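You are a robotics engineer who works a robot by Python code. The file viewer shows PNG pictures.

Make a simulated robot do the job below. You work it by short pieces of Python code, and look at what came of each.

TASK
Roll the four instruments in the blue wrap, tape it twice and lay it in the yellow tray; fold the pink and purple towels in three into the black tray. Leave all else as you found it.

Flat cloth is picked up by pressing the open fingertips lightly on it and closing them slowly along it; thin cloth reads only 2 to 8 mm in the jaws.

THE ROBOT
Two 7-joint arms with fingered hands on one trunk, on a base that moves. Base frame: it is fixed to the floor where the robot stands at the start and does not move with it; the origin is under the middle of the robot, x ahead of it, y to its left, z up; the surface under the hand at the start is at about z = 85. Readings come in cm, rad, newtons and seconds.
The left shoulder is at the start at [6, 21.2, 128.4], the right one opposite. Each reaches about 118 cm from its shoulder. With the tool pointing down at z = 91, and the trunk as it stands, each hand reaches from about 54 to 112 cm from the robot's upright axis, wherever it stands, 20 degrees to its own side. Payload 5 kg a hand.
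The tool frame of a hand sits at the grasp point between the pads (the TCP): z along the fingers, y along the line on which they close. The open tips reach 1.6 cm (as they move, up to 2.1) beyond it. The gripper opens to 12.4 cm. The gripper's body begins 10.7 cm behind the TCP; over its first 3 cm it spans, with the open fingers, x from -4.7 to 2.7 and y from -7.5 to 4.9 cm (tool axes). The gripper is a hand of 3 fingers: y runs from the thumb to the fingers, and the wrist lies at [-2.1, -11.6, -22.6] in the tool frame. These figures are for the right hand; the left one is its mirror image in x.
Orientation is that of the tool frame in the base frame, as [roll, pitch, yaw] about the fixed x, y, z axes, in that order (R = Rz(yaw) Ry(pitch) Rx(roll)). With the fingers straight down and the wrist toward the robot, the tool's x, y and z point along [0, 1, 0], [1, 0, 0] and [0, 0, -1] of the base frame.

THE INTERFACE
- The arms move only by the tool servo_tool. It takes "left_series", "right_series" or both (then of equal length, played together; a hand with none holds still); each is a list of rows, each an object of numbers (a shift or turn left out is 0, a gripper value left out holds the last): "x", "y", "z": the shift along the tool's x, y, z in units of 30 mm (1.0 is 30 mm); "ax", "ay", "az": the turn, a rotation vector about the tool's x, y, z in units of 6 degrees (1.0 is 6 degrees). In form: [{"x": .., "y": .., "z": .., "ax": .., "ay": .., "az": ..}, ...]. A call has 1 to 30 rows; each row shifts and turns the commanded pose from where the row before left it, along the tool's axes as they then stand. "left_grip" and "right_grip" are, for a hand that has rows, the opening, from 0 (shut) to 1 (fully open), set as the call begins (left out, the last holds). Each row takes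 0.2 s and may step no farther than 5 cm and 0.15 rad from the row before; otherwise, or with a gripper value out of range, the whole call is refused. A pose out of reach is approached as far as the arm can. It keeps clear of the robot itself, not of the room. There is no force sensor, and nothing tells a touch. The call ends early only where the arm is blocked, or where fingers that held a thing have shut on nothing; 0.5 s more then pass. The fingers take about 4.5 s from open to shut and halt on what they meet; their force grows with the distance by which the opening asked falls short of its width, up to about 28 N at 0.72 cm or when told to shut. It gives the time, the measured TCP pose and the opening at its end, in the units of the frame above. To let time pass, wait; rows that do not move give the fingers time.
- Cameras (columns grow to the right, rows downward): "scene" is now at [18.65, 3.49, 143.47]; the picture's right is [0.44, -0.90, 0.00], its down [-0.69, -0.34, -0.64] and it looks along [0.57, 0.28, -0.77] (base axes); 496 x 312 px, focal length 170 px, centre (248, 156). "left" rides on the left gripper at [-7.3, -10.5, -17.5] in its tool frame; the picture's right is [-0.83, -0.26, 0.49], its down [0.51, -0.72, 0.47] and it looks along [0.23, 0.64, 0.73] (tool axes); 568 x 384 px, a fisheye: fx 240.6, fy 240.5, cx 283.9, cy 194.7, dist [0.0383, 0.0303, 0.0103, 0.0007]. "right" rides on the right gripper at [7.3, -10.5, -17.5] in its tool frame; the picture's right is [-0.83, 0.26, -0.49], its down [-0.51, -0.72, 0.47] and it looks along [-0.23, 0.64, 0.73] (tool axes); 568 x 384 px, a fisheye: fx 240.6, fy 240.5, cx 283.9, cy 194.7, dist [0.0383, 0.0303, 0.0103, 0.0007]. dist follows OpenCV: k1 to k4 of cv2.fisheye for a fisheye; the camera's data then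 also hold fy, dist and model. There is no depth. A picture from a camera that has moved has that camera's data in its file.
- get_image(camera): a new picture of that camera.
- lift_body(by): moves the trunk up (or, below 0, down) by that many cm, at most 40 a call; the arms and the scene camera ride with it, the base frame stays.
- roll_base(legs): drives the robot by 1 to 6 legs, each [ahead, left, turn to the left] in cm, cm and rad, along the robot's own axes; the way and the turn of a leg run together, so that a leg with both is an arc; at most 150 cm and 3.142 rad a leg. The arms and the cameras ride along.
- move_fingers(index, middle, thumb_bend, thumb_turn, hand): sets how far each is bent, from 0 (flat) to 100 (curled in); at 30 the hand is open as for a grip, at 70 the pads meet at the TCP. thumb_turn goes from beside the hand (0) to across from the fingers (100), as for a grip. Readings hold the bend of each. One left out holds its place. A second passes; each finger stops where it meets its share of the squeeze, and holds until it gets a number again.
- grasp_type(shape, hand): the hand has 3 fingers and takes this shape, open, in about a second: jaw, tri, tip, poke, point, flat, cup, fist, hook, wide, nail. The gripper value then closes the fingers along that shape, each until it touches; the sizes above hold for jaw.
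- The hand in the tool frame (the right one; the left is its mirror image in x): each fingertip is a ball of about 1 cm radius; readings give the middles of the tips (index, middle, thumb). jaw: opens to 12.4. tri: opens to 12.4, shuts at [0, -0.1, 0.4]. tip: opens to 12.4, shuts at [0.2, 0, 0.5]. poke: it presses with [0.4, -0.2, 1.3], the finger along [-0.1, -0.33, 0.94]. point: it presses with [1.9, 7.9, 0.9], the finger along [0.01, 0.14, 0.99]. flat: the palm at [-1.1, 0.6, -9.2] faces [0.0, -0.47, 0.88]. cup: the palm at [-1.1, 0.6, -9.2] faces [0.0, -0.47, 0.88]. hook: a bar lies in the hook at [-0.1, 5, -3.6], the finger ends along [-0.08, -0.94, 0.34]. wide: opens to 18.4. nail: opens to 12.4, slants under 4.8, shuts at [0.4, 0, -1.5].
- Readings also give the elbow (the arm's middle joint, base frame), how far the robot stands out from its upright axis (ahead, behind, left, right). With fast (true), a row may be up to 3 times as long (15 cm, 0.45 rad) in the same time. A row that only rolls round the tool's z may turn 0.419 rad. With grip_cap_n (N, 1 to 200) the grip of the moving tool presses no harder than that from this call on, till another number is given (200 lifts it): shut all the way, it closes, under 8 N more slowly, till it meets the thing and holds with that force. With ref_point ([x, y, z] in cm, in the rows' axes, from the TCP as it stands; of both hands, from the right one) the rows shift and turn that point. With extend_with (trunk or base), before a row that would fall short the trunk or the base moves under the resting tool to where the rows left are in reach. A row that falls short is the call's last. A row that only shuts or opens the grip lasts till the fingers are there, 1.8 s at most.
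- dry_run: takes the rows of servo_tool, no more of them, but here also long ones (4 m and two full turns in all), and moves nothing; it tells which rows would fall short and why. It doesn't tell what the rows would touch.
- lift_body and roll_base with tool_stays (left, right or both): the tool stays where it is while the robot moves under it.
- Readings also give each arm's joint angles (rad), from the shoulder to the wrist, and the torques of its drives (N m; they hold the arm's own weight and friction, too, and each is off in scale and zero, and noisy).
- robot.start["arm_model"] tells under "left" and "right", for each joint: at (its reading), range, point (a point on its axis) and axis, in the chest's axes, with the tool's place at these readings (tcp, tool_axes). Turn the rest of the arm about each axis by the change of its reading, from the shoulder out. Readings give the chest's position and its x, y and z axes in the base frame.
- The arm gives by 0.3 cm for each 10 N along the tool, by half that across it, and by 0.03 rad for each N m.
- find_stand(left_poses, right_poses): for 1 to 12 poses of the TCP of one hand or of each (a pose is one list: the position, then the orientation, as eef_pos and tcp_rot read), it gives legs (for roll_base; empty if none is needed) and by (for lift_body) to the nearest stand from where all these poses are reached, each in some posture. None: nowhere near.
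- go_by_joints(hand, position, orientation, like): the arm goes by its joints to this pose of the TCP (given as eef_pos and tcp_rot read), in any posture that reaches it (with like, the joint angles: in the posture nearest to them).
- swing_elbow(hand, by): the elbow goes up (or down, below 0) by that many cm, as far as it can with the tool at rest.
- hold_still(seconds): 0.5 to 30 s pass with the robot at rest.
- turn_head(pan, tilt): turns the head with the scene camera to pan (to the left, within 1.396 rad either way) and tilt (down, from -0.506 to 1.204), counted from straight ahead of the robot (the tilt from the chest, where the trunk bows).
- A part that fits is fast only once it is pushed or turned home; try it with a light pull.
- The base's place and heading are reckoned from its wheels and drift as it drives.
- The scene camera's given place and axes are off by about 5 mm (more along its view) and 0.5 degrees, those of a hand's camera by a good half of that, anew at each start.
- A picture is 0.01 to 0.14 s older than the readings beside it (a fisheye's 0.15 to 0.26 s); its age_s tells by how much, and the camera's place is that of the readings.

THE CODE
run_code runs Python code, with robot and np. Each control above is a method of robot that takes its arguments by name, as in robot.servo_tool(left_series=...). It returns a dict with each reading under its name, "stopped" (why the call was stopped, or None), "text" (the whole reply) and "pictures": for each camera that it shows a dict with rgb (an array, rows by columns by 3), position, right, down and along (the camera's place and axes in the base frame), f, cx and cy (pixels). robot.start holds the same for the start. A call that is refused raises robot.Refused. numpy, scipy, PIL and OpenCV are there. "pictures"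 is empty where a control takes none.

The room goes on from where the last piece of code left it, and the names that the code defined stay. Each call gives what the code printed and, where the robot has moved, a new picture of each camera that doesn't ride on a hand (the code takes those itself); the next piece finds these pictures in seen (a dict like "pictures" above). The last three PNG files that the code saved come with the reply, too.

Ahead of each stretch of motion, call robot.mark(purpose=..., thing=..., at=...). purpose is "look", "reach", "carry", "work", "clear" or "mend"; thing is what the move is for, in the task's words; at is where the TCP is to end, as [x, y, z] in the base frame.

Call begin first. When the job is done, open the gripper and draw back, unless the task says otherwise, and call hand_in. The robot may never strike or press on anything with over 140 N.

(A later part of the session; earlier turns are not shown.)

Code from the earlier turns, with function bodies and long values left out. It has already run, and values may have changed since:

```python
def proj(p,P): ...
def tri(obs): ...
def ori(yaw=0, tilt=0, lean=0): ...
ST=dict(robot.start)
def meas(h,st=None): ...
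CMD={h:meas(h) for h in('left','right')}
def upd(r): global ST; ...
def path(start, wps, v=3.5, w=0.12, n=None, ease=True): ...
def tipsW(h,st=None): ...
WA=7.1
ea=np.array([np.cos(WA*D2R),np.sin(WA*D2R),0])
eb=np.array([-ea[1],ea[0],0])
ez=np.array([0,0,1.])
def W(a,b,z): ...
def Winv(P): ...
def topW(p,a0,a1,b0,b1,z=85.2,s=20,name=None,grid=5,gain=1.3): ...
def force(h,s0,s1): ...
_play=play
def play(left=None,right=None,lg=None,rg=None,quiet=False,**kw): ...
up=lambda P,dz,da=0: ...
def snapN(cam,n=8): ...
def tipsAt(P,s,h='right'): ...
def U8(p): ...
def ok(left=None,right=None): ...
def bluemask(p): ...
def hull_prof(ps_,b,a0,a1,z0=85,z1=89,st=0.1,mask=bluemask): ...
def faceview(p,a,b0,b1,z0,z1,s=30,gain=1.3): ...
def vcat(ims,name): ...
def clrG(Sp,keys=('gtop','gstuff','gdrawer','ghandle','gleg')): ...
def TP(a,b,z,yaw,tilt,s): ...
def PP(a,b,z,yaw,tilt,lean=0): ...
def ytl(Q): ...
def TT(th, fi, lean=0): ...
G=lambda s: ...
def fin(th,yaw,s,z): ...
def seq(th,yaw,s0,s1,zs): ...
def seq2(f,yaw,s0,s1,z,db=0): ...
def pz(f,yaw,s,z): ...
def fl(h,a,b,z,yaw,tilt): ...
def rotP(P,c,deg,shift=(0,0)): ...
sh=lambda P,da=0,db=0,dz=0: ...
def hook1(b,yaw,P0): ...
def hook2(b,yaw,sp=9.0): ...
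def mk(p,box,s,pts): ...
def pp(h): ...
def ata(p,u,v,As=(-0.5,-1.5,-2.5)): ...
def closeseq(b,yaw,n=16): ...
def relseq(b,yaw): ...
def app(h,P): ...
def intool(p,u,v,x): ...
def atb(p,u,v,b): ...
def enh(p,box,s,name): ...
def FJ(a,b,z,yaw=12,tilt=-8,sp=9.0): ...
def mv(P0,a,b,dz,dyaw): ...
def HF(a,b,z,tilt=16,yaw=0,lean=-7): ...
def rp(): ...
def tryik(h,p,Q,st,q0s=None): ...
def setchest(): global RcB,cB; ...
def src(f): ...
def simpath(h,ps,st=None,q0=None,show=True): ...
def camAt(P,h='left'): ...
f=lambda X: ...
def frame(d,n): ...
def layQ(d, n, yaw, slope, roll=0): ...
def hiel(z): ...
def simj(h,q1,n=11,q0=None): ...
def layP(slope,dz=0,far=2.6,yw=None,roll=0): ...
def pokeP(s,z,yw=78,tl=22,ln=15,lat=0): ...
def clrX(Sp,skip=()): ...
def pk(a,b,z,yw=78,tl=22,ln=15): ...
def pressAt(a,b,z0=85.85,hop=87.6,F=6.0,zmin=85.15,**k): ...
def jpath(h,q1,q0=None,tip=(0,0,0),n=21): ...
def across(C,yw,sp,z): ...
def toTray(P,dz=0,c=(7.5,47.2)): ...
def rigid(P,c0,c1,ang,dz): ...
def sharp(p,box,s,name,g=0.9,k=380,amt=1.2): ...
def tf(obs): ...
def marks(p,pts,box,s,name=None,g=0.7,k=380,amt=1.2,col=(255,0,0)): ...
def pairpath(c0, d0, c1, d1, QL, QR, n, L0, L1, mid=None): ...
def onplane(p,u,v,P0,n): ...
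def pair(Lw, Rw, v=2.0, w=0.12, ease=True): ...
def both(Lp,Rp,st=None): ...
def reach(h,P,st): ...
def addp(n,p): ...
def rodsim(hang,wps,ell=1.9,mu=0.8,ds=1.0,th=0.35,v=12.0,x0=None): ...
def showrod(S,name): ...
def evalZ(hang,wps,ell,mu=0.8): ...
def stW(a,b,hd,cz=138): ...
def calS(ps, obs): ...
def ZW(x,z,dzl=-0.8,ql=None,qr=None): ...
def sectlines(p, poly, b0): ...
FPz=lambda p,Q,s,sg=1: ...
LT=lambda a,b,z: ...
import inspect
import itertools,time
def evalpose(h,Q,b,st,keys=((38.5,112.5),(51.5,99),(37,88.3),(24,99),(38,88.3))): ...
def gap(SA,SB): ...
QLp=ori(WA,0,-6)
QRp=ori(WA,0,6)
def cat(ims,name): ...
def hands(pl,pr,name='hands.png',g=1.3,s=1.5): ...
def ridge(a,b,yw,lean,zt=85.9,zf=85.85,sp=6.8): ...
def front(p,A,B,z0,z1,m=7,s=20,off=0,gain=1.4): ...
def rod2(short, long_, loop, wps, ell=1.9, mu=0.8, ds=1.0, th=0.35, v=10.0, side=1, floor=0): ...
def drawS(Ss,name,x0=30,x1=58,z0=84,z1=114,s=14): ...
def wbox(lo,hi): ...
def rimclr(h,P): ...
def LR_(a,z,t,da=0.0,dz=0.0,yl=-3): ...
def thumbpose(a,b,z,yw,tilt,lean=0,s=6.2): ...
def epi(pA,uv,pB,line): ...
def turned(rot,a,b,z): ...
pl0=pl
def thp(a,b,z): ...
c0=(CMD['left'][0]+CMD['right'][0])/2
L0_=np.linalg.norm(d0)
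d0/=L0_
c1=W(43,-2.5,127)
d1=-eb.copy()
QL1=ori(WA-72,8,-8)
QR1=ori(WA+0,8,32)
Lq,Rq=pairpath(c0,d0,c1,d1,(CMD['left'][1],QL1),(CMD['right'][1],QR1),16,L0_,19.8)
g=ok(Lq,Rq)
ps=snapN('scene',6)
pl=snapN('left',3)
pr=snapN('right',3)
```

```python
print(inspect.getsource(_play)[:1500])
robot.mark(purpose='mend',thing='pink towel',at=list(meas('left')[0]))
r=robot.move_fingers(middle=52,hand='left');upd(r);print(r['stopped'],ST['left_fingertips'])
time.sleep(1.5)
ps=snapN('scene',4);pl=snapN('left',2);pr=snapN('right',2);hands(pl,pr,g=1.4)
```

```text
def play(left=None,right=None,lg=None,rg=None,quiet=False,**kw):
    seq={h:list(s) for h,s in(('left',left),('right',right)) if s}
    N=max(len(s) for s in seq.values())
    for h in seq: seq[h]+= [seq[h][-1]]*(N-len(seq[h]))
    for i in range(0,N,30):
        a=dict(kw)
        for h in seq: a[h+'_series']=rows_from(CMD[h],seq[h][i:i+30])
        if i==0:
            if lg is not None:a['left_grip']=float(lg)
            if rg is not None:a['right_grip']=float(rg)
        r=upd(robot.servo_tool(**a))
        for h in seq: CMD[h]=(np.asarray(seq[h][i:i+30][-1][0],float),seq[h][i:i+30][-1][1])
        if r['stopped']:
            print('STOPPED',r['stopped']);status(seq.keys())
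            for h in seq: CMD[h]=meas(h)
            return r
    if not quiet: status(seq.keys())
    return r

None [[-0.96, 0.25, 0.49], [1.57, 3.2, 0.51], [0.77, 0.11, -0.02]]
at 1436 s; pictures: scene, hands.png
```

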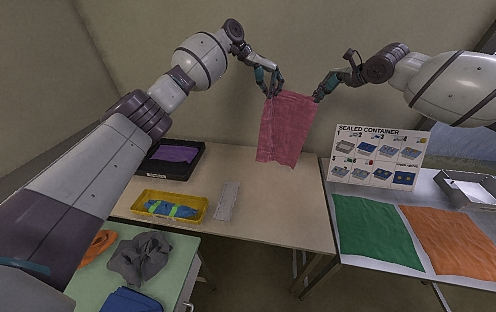

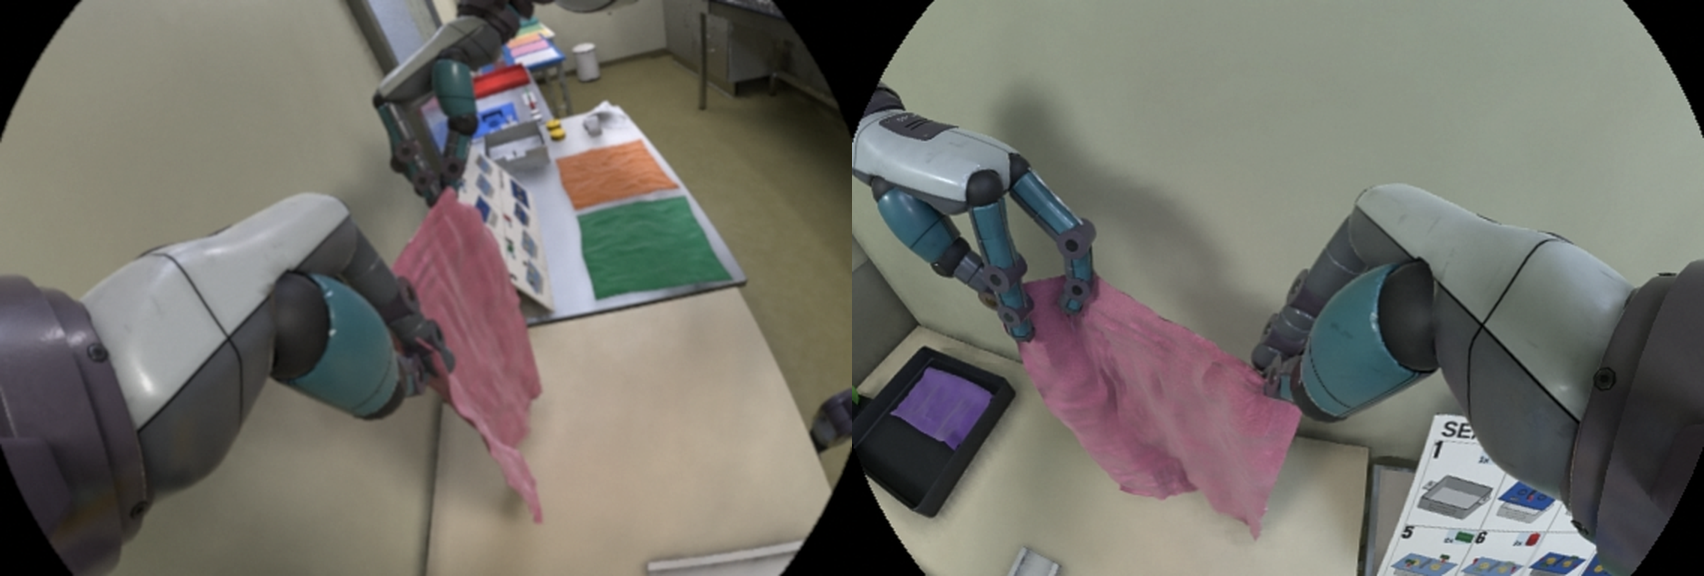

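```python
ps=snapN('scene',6);pl=snapN('left',3);pr=snapN('right',3)
sharp(ps,(240,80,330,180),9,'sc.png')
print(proj(ps,tipsW('right')[2]),proj(ps,tipsW('left')[0]))
sharp(pr,(90,160,320,375),4,'r.png');sharp(pl,(240,110,400,360),4,'l.png')
```

```text
[317.39285083 100.48985836] [269.95053997  97.13461795]
at 1436 s; pictures: sc.png, r.png, l.png
```

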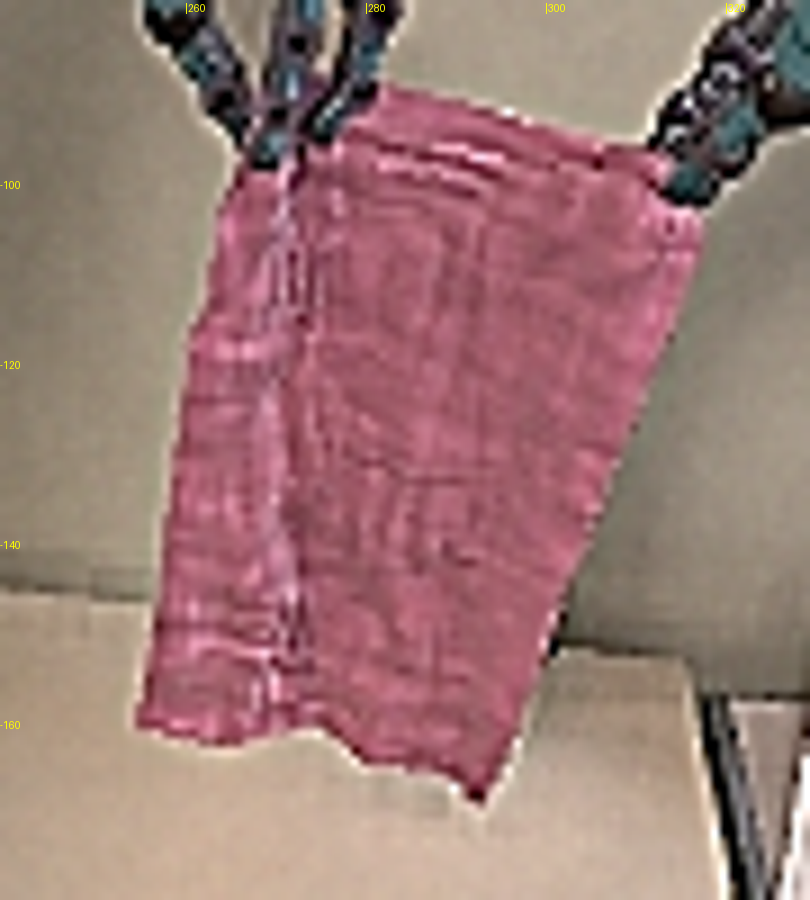

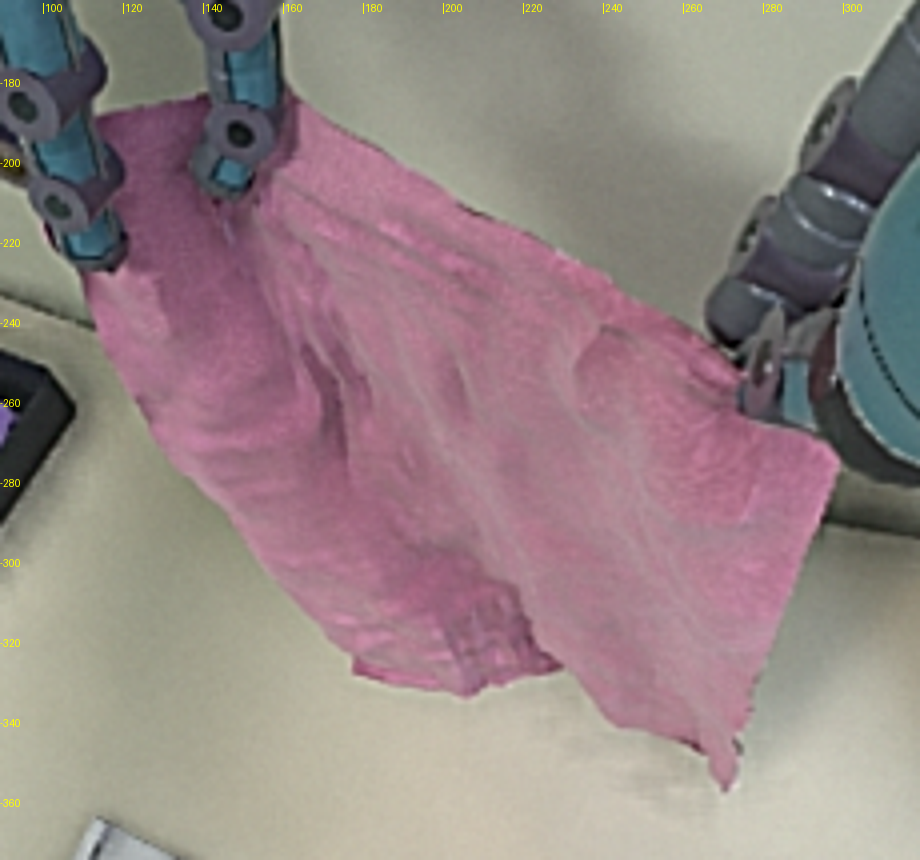

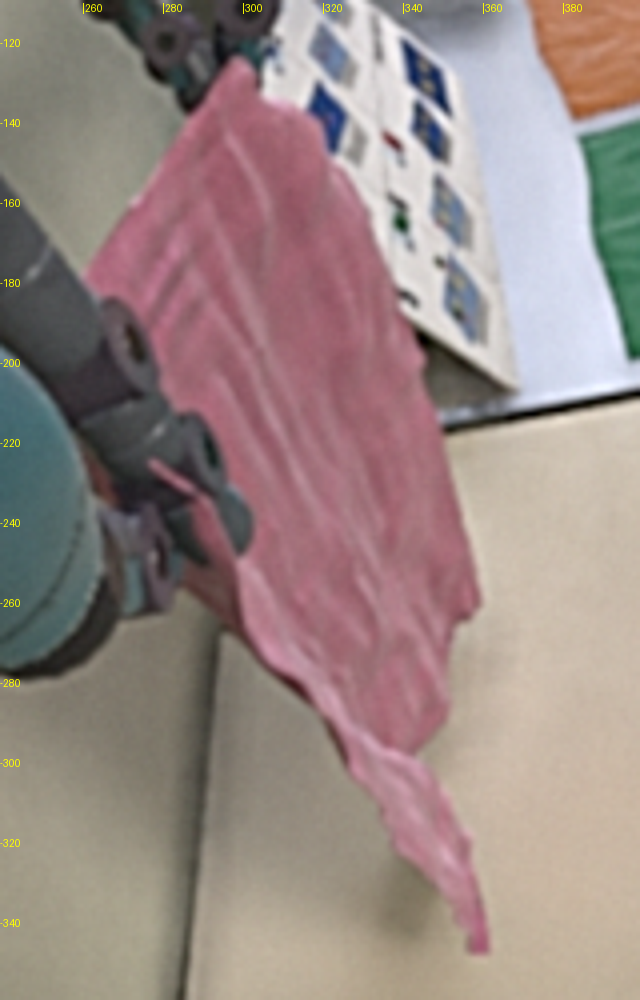

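```python
pc=calS(ps,[(tipsW('right')[2],315.5,99.8),(tipsW('left')[0],268.5,95.8)])
for nm,obs in dict(BL=[(pc,254.3,160),(pr,177,327.5),(pl,360,347.5)],BR=[(pc,292.8,168.8),(pr,270.5,357),(pl,359.5,260.5)],kinkR=[(pr,299,275),(pc,317.5,104.5)],hemtop=[(pr,162,183),(pc,281,89)]).items():
    X,res=tri(obs);print(nm,f(X),res,round(np.linalg.norm(X-meas('left')[0]),1),round(np.linalg.norm(X-meas('right')[0]),1))
print(f(meas('left')[0]),f(meas('right')[0]),[f(t) for t in tipsW('left')])
```

```text
BL [40.98 11.97 90.02] [0.8  0.63 0.76] 37.3 44.3
BR [40.78 -9.96 86.61] [0.83 0.51 0.7 ] 44.0 40.5
kinkR [ 41.24 -13.7  124.96] [0.18 0.18] 21.3 3.0
hemtop [ 46.26   2.05 128.74] [0.38 0.38] 6.6 14.9
[ 42.95   7.44 127.01] [ 43.02 -12.37 126.98] [array([ 42.09,   6.83, 126.7 ]), array([ 45.43,   4.85, 126.72]), array([ 43.71,   7.58, 126.94])]
at 1436 s; pictures: none, as the robot has not moved
```

```python
bl,br=7.2,-12.4
Lw=[(W(47.5,bl,124.3),ori(WA-58,8,-6)),(W(47.2,bl,121.9),ori(WA-58,8,-6)),(W(43.6,bl,120),ori(WA-58,6,-6)),(W(28.6,bl,105),ori(WA-58,0,-6)),(W(13.9,bl,90.3),ori(WA-58,-4,-4)),(W(11.2,bl,88.2),ori(WA-58,-4,-4))]
Rw=[(W(47.5,br,127),ori(WA,8,32)),(W(47.2,br,124.7),ori(WA,8,32)),(W(43.3,br,122.8),ori(WA,8,32)),(W(27.0,br,106.5),ori(WA,6,32)),(W(11.2,br,90.7),ori(WA,2,30)),(W(8.4,br,88.6),ori(WA,0,30))]
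Lq,Rq=pair(Lw,Rw,v=2.0);both(Lq,Rq);print(ok(Lq,Rq),np.round([np.linalg.norm(a[0]-b[0]) for a,b in zip(Lq,Rq)],1))
print(tipsAt(Rw[-1],2.1))
```

```text
left err [0. 0.] q [ 1.03  0.65 -1.35  1.92  1.06 -0.98  0.05] elbow [-15.  55. 114.] clr (5.6, 'wall', 15) (3.2, 'table', 12)
right err [0. 0.] q [ 0.89  1.34 -1.55  2.26  0.06 -0.62  1.99] elbow [-19. -62. 128.] clr (6.3, 'wall', 13) (3.3, 'table', 12)
between hands 13.3 rows 35
True [19.8 19.7 19.7 19.8 19.8 19.8 19.8 19.8 19.8 19.8 19.8 19.8 19.8 19.8
 19.7 19.7 19.7 19.7 19.7 19.7 19.7 19.7 19.7 19.7 19.7 19.7 19.7 19.8
 19.8 19.8 19.8 19.8 19.8 19.8 19.8]
[[  9.33 -11.47  88.58]
 [  9.45 -13.54  87.37]
 [  7.25 -12.22  88.28]]
at 1436 s; pictures: scene
```

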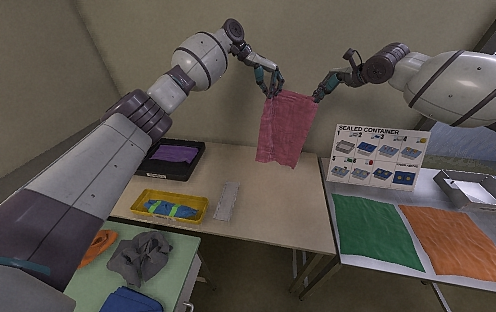

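```python
Lq,Rq=pair(Lw,Rw,v=2.35);print(len(Lq))
robot.mark(purpose='work',thing='pink towel',at=list(Lw[-1][0]))
play(Lq,Rq,quiet=True)
ps=snapN('scene',5);pl=snapN('left',3);pr=snapN('right',3);hands(pl,pr,g=1.4)
cat([topW(U8(p),0,56,-22,18,85.3,14,None,gain=1.5) for p in(pl,ps,pr)],'top.png')
```

```text
30
at 1443 s; pictures: scene, hands.png, top.png
```

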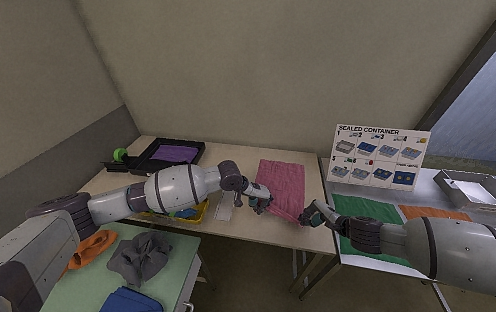

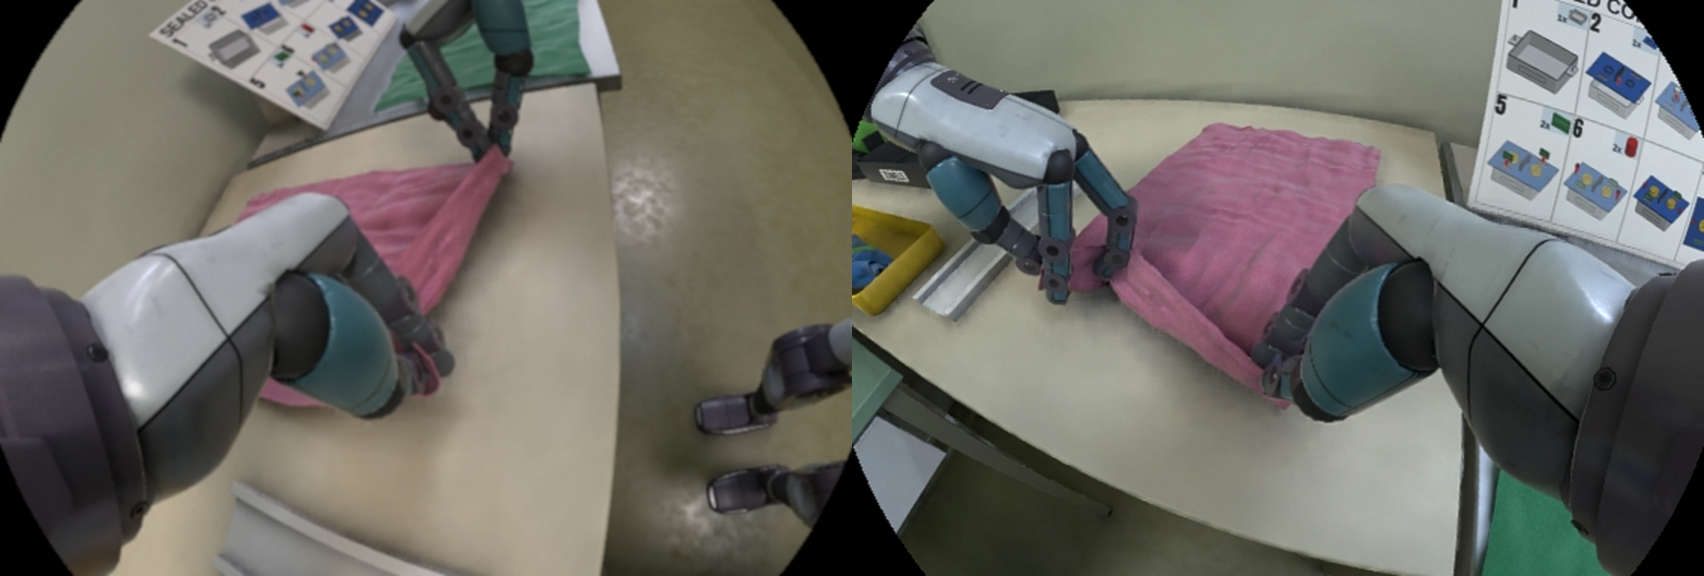

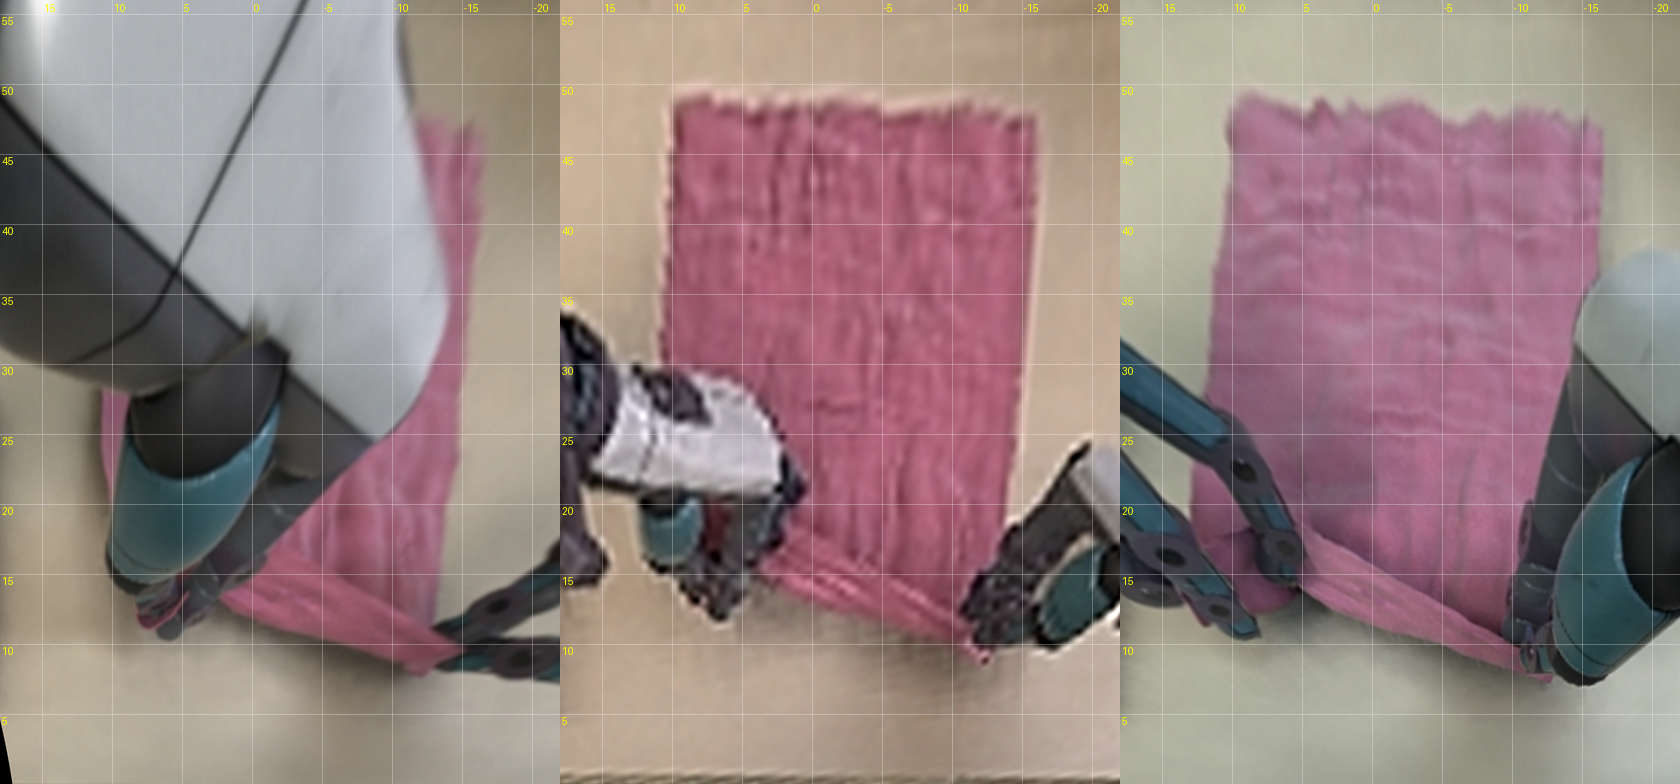

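```python
La=sh(CMD['left'],-1.0,0.5,0.3);Ra=sh(CMD['right'],-0.8,-0.3,0.3)
robot.mark(purpose='clear',thing='pink towel',at=list(La[0]))
play(path(CMD['left'],[La],n=4,ease=False)+[La]*3,path(CMD['right'],[Ra],n=4,ease=False)+[Ra]*3,lg=G(7.1),rg=G(7.1),quiet=True)
print(ST['left_fingertips'],ST['right_fingertips'])
Lw=[(La[0]+5*ez-ea*0.5,La[1]),(W(19,10,99),ori(WA-30,0,-6)),(W(32,10.5,98),QLp)]
Rw=[(Ra[0]+5*ez-eb*1.5,Ra[1]),(W(18,-15,99),ori(WA,0,18)),(W(31,-14.5,98),QRp)]
Lq,Rq=pair(Lw,Rw,v=2.2,w=0.11);both(Lq,Rq)
robot.mark(purpose='reach',thing='pink towel',at=list(Lw[-1][0]))
play(Lq,Rq,quiet=True)
ps=snapN('scene',6);pl=snapN('left',4);pr=snapN('right',4);hands(pl,pr)
cat([topW(U8(p),3,53,-21,17,85.3,16,None,gain=1.5) for p in(pl,ps,pr)],'top.png')
```

```text
[[-0.79, 3.44, 0.38], [1.46, 3.48, 0.46], [0.05, -3.61, 0.34]] [[0.85, 3.56, 0.51], [-1.43, 3.42, 0.52], [0.01, -3.74, 0.36]]
left err [0. 0.] q [ 1.12  0.47 -1.18  1.7   0.61 -1.27  1.  ] elbow [ -8.  48. 115.] clr (9.1, 'rack', 14) (4.5, 'table', 12)
right err [0. 0.] q [ 1.31  1.08 -1.47  1.94  0.73 -1.04  1.27] elbow [ -6. -54. 128.] clr (10.3, 'ntab', 12) (4.6, 'table', 12)
between hands 7.6 rows 16
at 1448 s; pictures: scene, hands.png, top.png
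```

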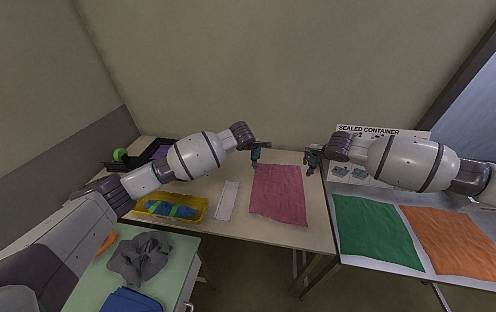

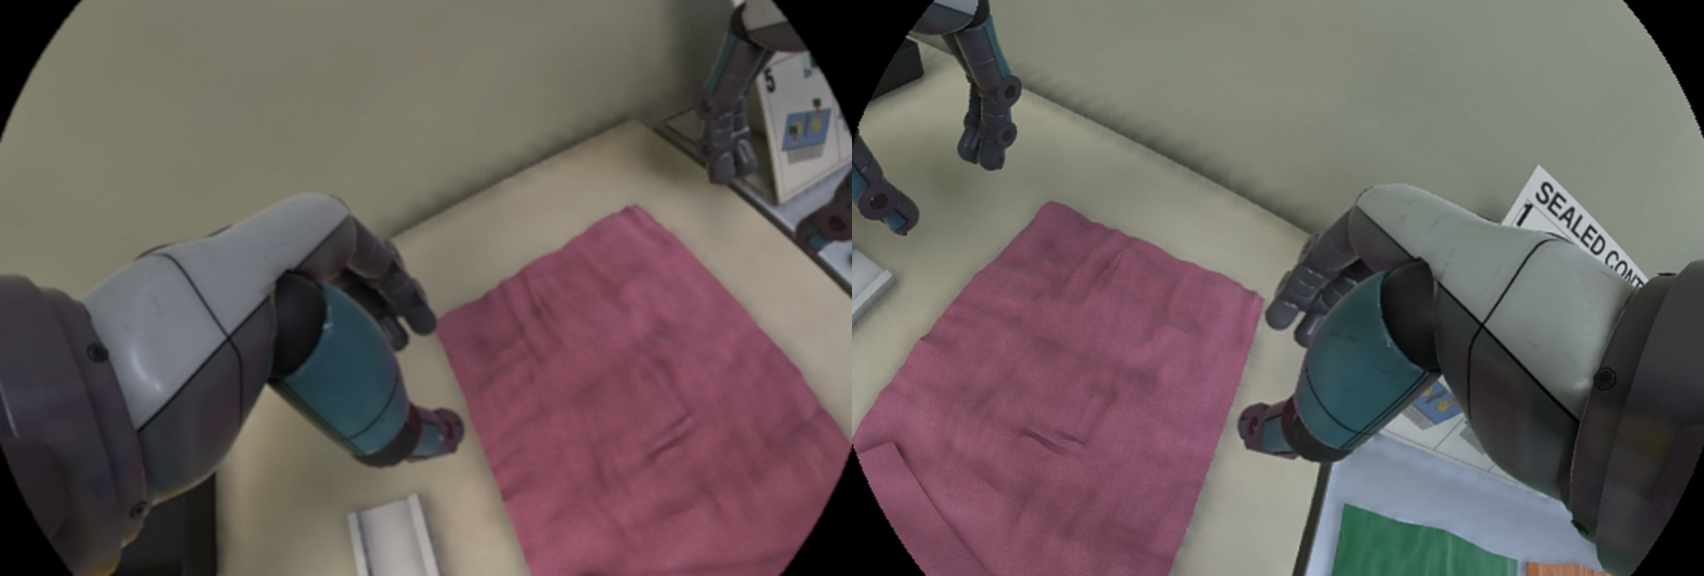

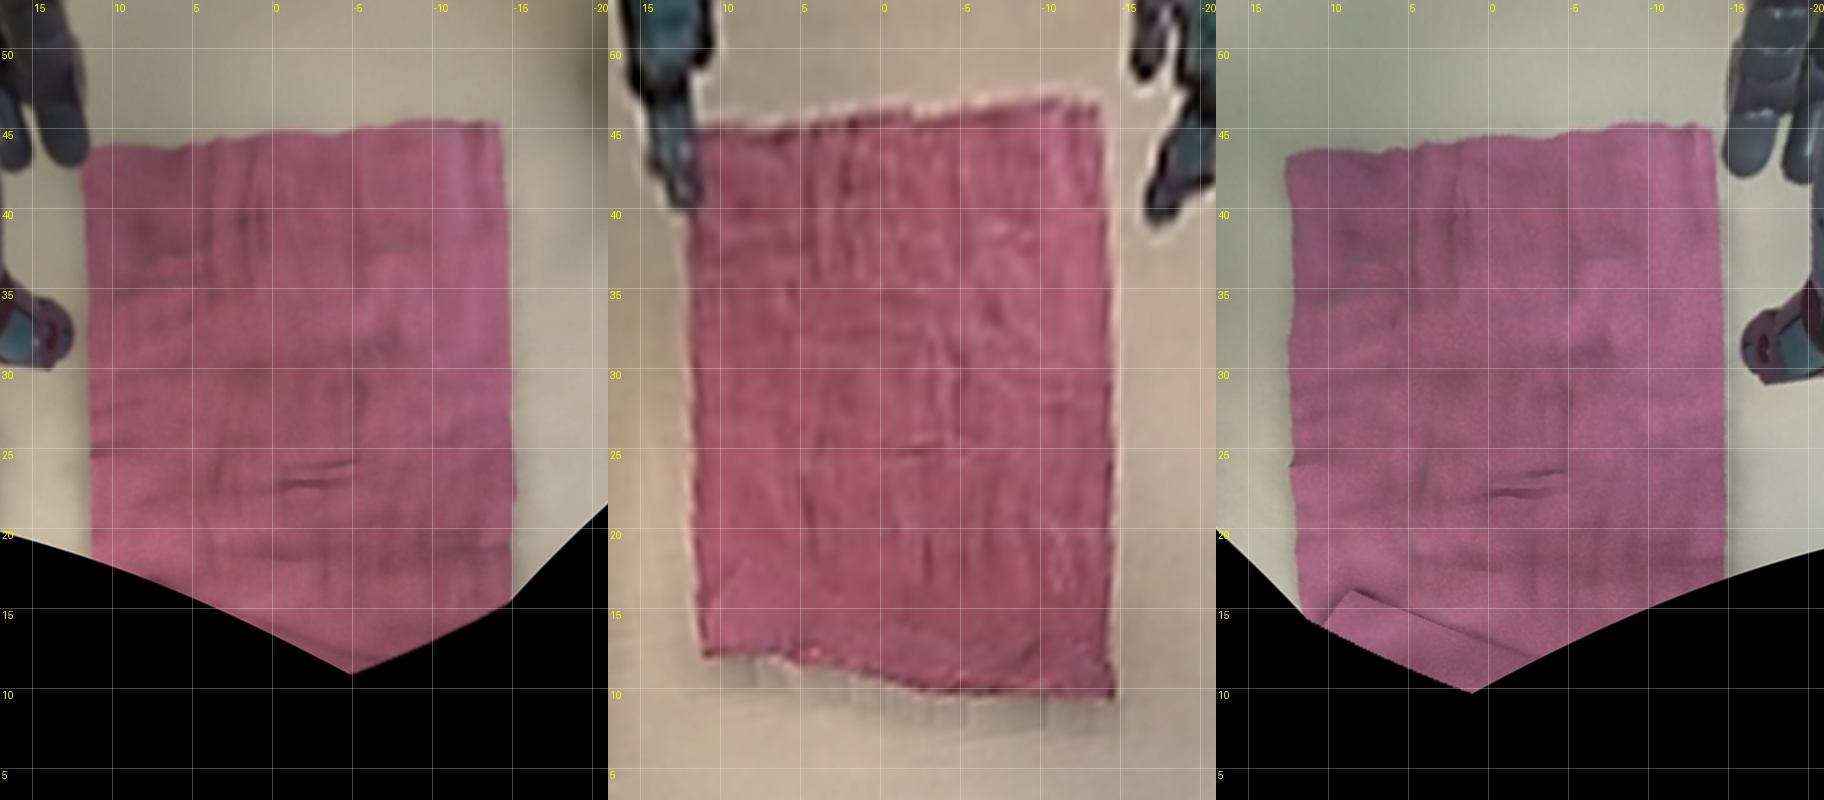

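```python
PL=ridge(30.8,9.2,3,-6,sp=7.0);PR=ridge(32.1,-12.2,3,6,sp=7.1)
Lq,Rq=pair([up(PL,3),up(PL,0.8)],[up(PR,3),up(PR,0.8)],v=2.0)
both(Lq,Rq)
robot.mark(purpose='reach',thing='pink towel',at=list(PL[0]))
play(Lq,Rq,quiet=True)
s0=dict(ST)
play([up(PL,0.4),PL,PL],[up(PR,0.4),PR,PR],quiet=True)
for h in('left','right'):print(h,[Winv(t).round(2) for t in tipsW(h)],force(h,s0,ST),(meas(h)[0]-CMD[h][0]).round(2))
pl=snapN('left',3);pr=snapN('right',3);hands(pl,pr)
```

```text
left err [0. 0.] q [ 1.    0.43 -1.24  1.62  0.44 -1.16  1.1 ] elbow [-11.  46. 110.] clr (7.8, 'rack', 12) (2.1, 'table', 12)
right err [0. 0.] q [ 1.19  0.98 -1.53  1.78  0.59 -0.89  1.31] elbow [ -4. -51. 124.] clr (10.5, 'sign', 15) (2.1, 'table', 12)
between hands 4.1 rows 8
left [array([34.25,  8.62, 86.29]), array([34.22, 11.03, 86.03]), array([27.16,  9.06, 86.25])] [ 1.9 -0.4  5.7] [-0.03  0.02  0.23]
right [array([ 35.61, -11.12,  86.19]), array([ 35.46, -13.62,  86.1 ]), array([ 28.36, -12.37,  86.15])] [2.8 0.7 3.3] [-0.01  0.03  0.24]
at 1451 s; pictures: scene, hands.png
```

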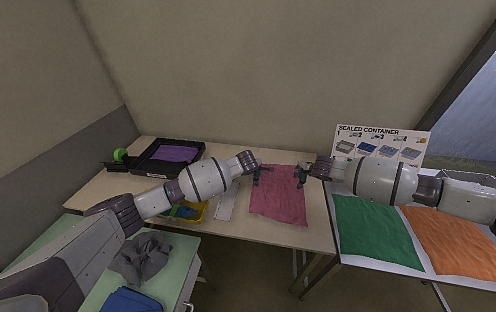

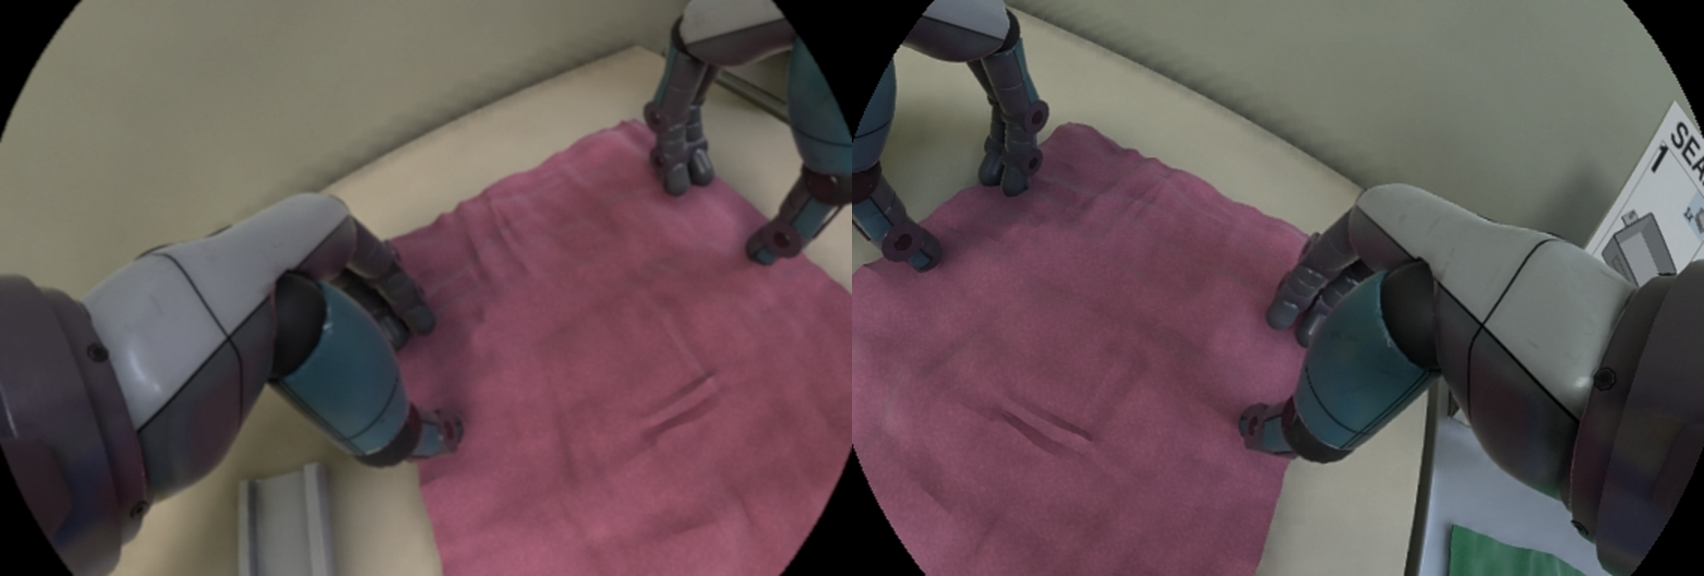

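```python
PL2=up(PL,-0.2);PR2=up(PR,-0.18)
play([PL2]*11,[PR2]*11,lg=0,rg=0,grip_cap_n=22,quiet=True)
for h in('left','right'):print(h,[Winv(t).round(2) for t in tipsW(h)],force(h,s0,ST),(meas(h)[0]-CMD[h][0]).round(2))
robot.mark(purpose='carry',thing='pink towel',at=list(PL[0]+7*ez))
Lq,Rq=pair([sh(PL,0,0,1.5),sh(PL,-0.8,0,7)],[sh(PR,0,0,1.5),sh(PR,-1.2,0,7)],v=1.4)
play(Lq,Rq,quiet=True)
pl=snapN('left',3);pr=snapN('right',3);hands(pl,pr)
```

```text
left [array([31.04,  7.94, 86.18]), array([30.95, 10.78, 85.99]), array([29.31,  9.04, 86.  ])] [-0.6 -1.1  6.4] [-0.04 -0.02  0.43]
right [array([ 32.29, -11.32,  86.15]), array([ 33.09, -13.61,  86.06]), array([ 30.93, -12.31,  86.08])] [-1.2 -0.5  8.2] [-0.06  0.01  0.45]
at 1456 s; pictures: scene, hands.png
```

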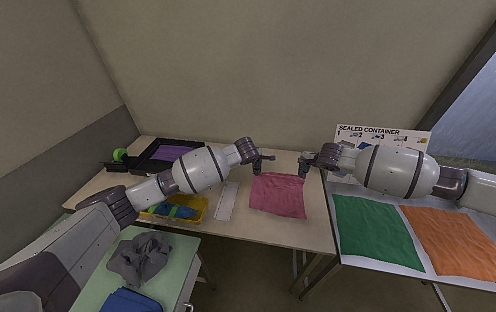

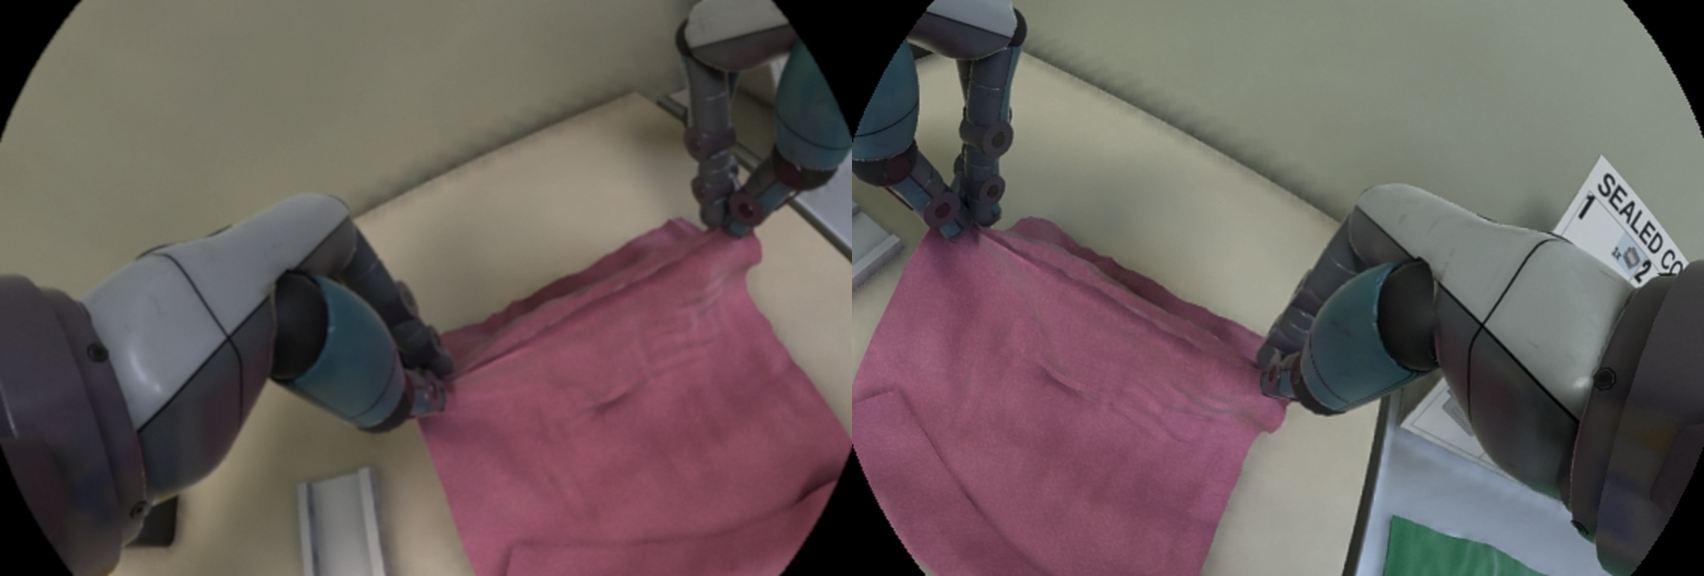

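```python
sharp(pl,(430,100,540,200),8,'l.png',g=0.7);sharp(pr,(20,100,130,200),8,'r.png',g=0.7)
print(ST['left_fingertips'],ST['right_fingertips'])
```

```text
[[-0.76, 0.17, 0.41], [1.59, 0.28, 0.4], [0.31, -1.43, 0.4]] [[0.36, 0.52, 0.48], [-1.65, 0.8, 0.39], [-0.31, -0.72, 0.36]]
at 1456 s; pictures: l.png, r.png
```

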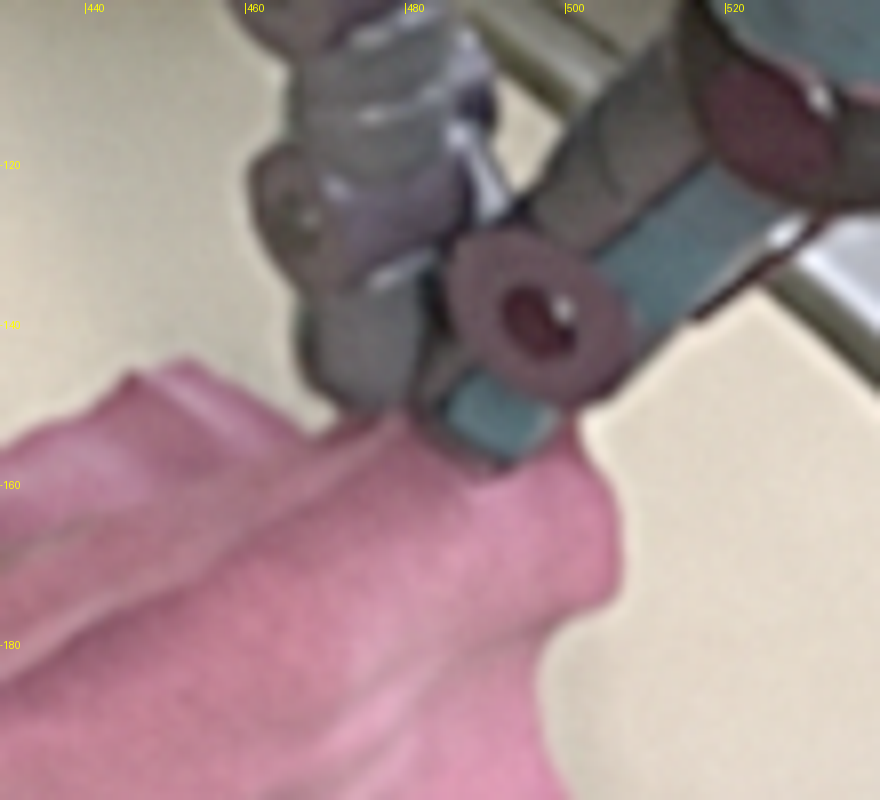

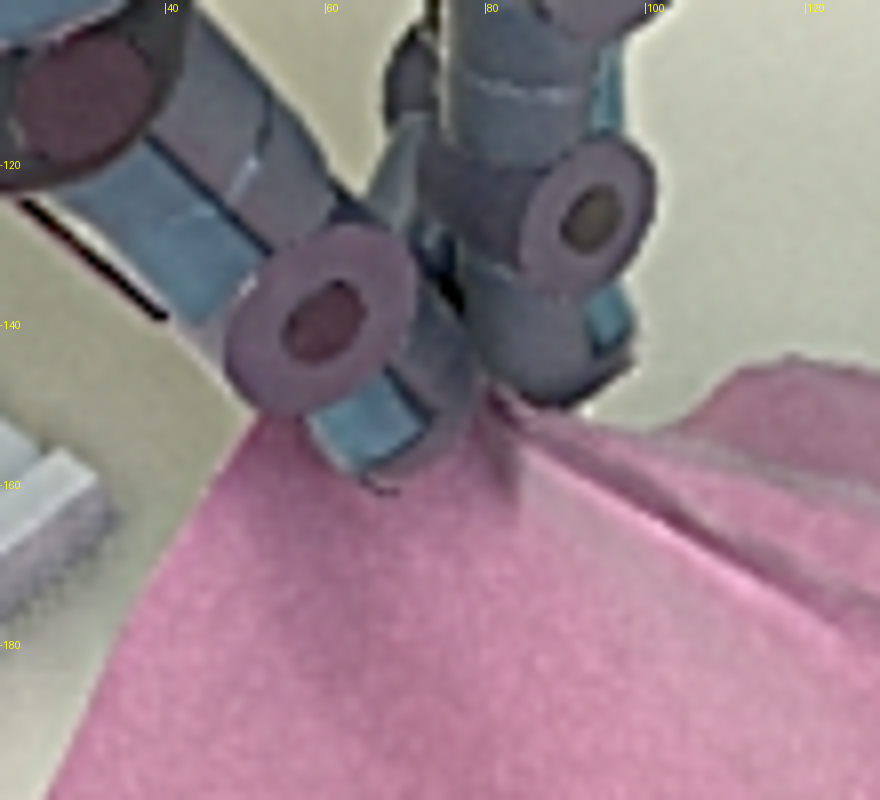

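```python
print(np.linalg.norm(CMD['left'][0]-CMD['right'][0]))
Lw=[(W(26.5,9.6,105),ori(WA+1,2,-6)),(W(25.2,10.6,119),ori(WA-4,4,-5))]
Rw=[(W(26.5,-11.7,105),ori(WA+1,2,8)),(W(23.8,-10.6,119),ori(WA-4,4,10))]
Lq,Rq=pair(Lw,Rw,v=1.9);both(Lq,Rq);g=ok(Lq,Rq);print(g)
if g:
    robot.mark(purpose='carry',thing='pink towel',at=list(Lw[-1][0]))
    play(Lq,Rq,quiet=True);time.sleep(2)
    ps=snapN('scene',6);pl=snapN('left',3);pr=snapN('right',3);hands(pl,pr)
    sharp(ps,(240,120,335,195),10,'sc.png')
```

```text
21.502534736634544
left err [0. 0.] q [ 1.3   0.53 -1.04  2.    0.79 -1.55  1.01] elbow [ -7.  52. 123.] clr (11.3, 'rack', 12) (9.0, 'table', 12)
right err [0. 0.] q [ 1.55  1.15 -1.35  2.25  0.92 -1.36  1.42] elbow [ -7. -56. 135.] clr (13.6, 'sign', 13) (9.0, 'table', 12)
between hands 4.1 rows 17
True
at 1461 s; pictures: scene, hands.png, sc.png
```

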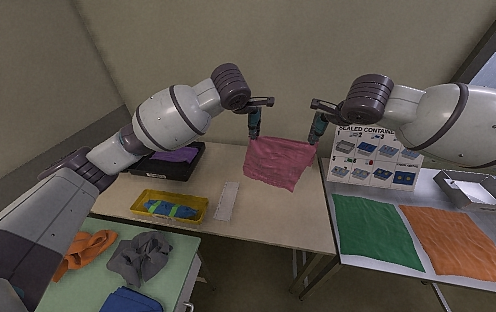

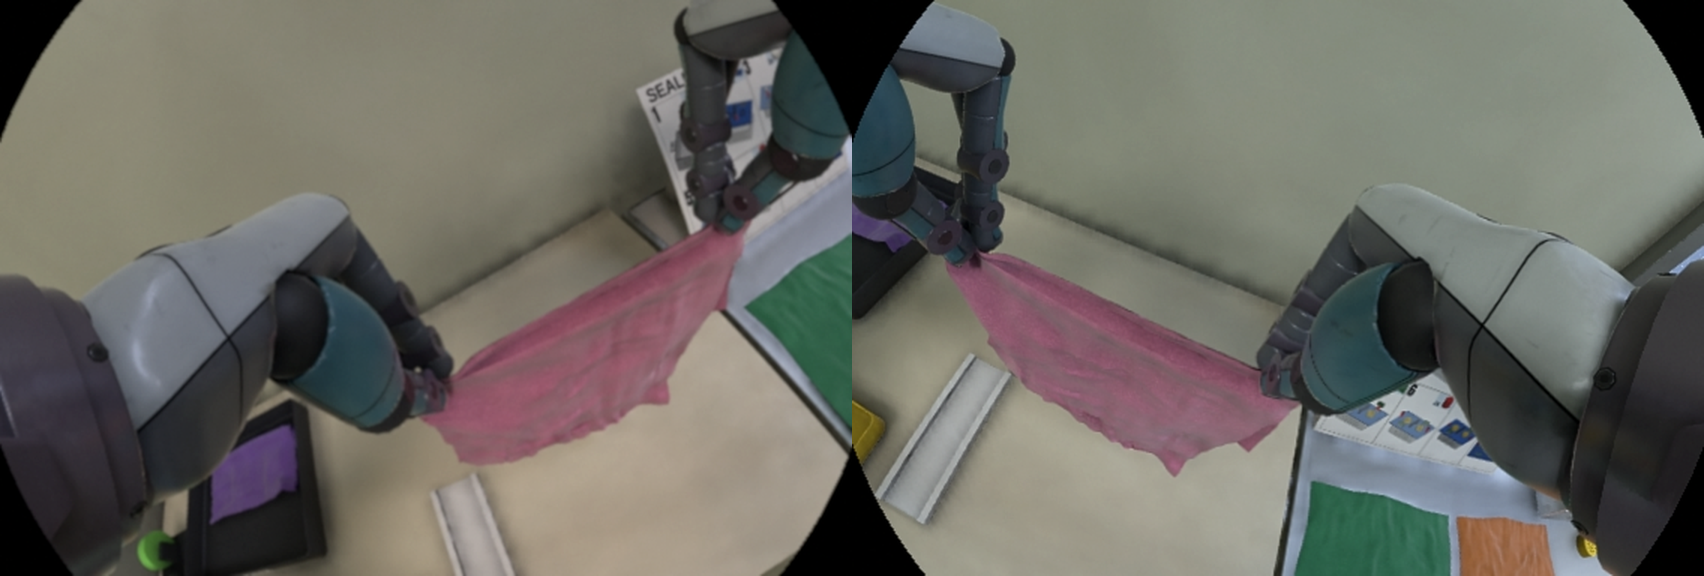

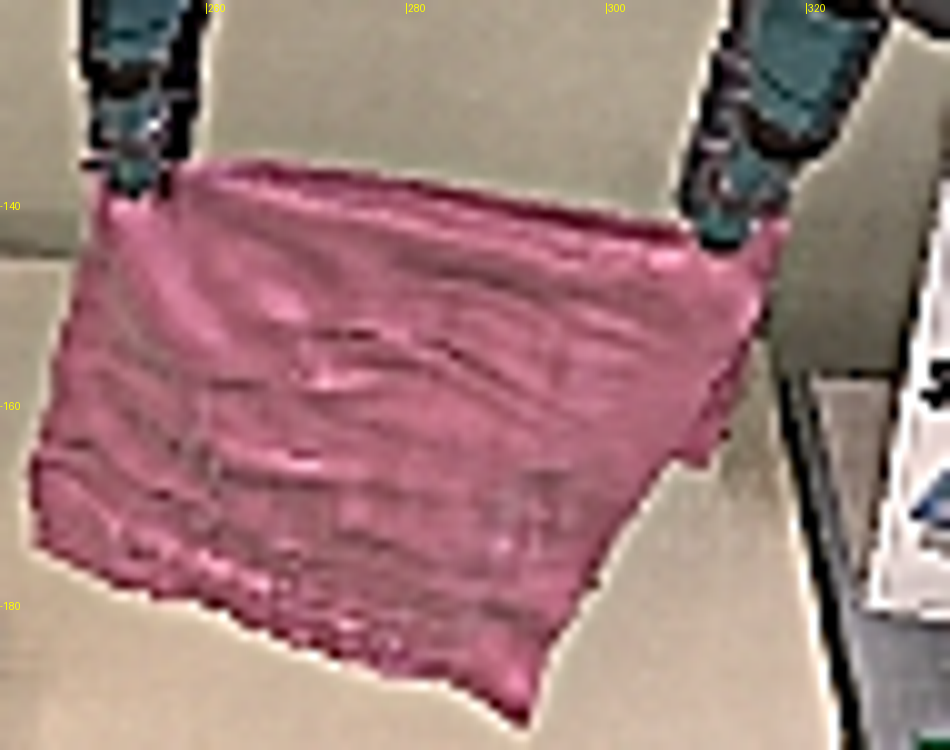

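```python
ps=snapN('scene',6);pl=snapN('left',4);pr=snapN('right',4)
sharp(ps,(235,120,330,200),10,'sc.png');sharp(pl,(265,130,510,330),4,'l.png',g=0.8);sharp(pr,(50,150,310,330),4,'r.png',g=0.8)
print(proj(ps,tipsW('left')[2]),proj(ps,tipsW('right')[2]))
```

```text
[253.65834199 137.01837756] [313.80947744 143.83953219]
at 1461 s; pictures: sc.png, l.png, r.png
```

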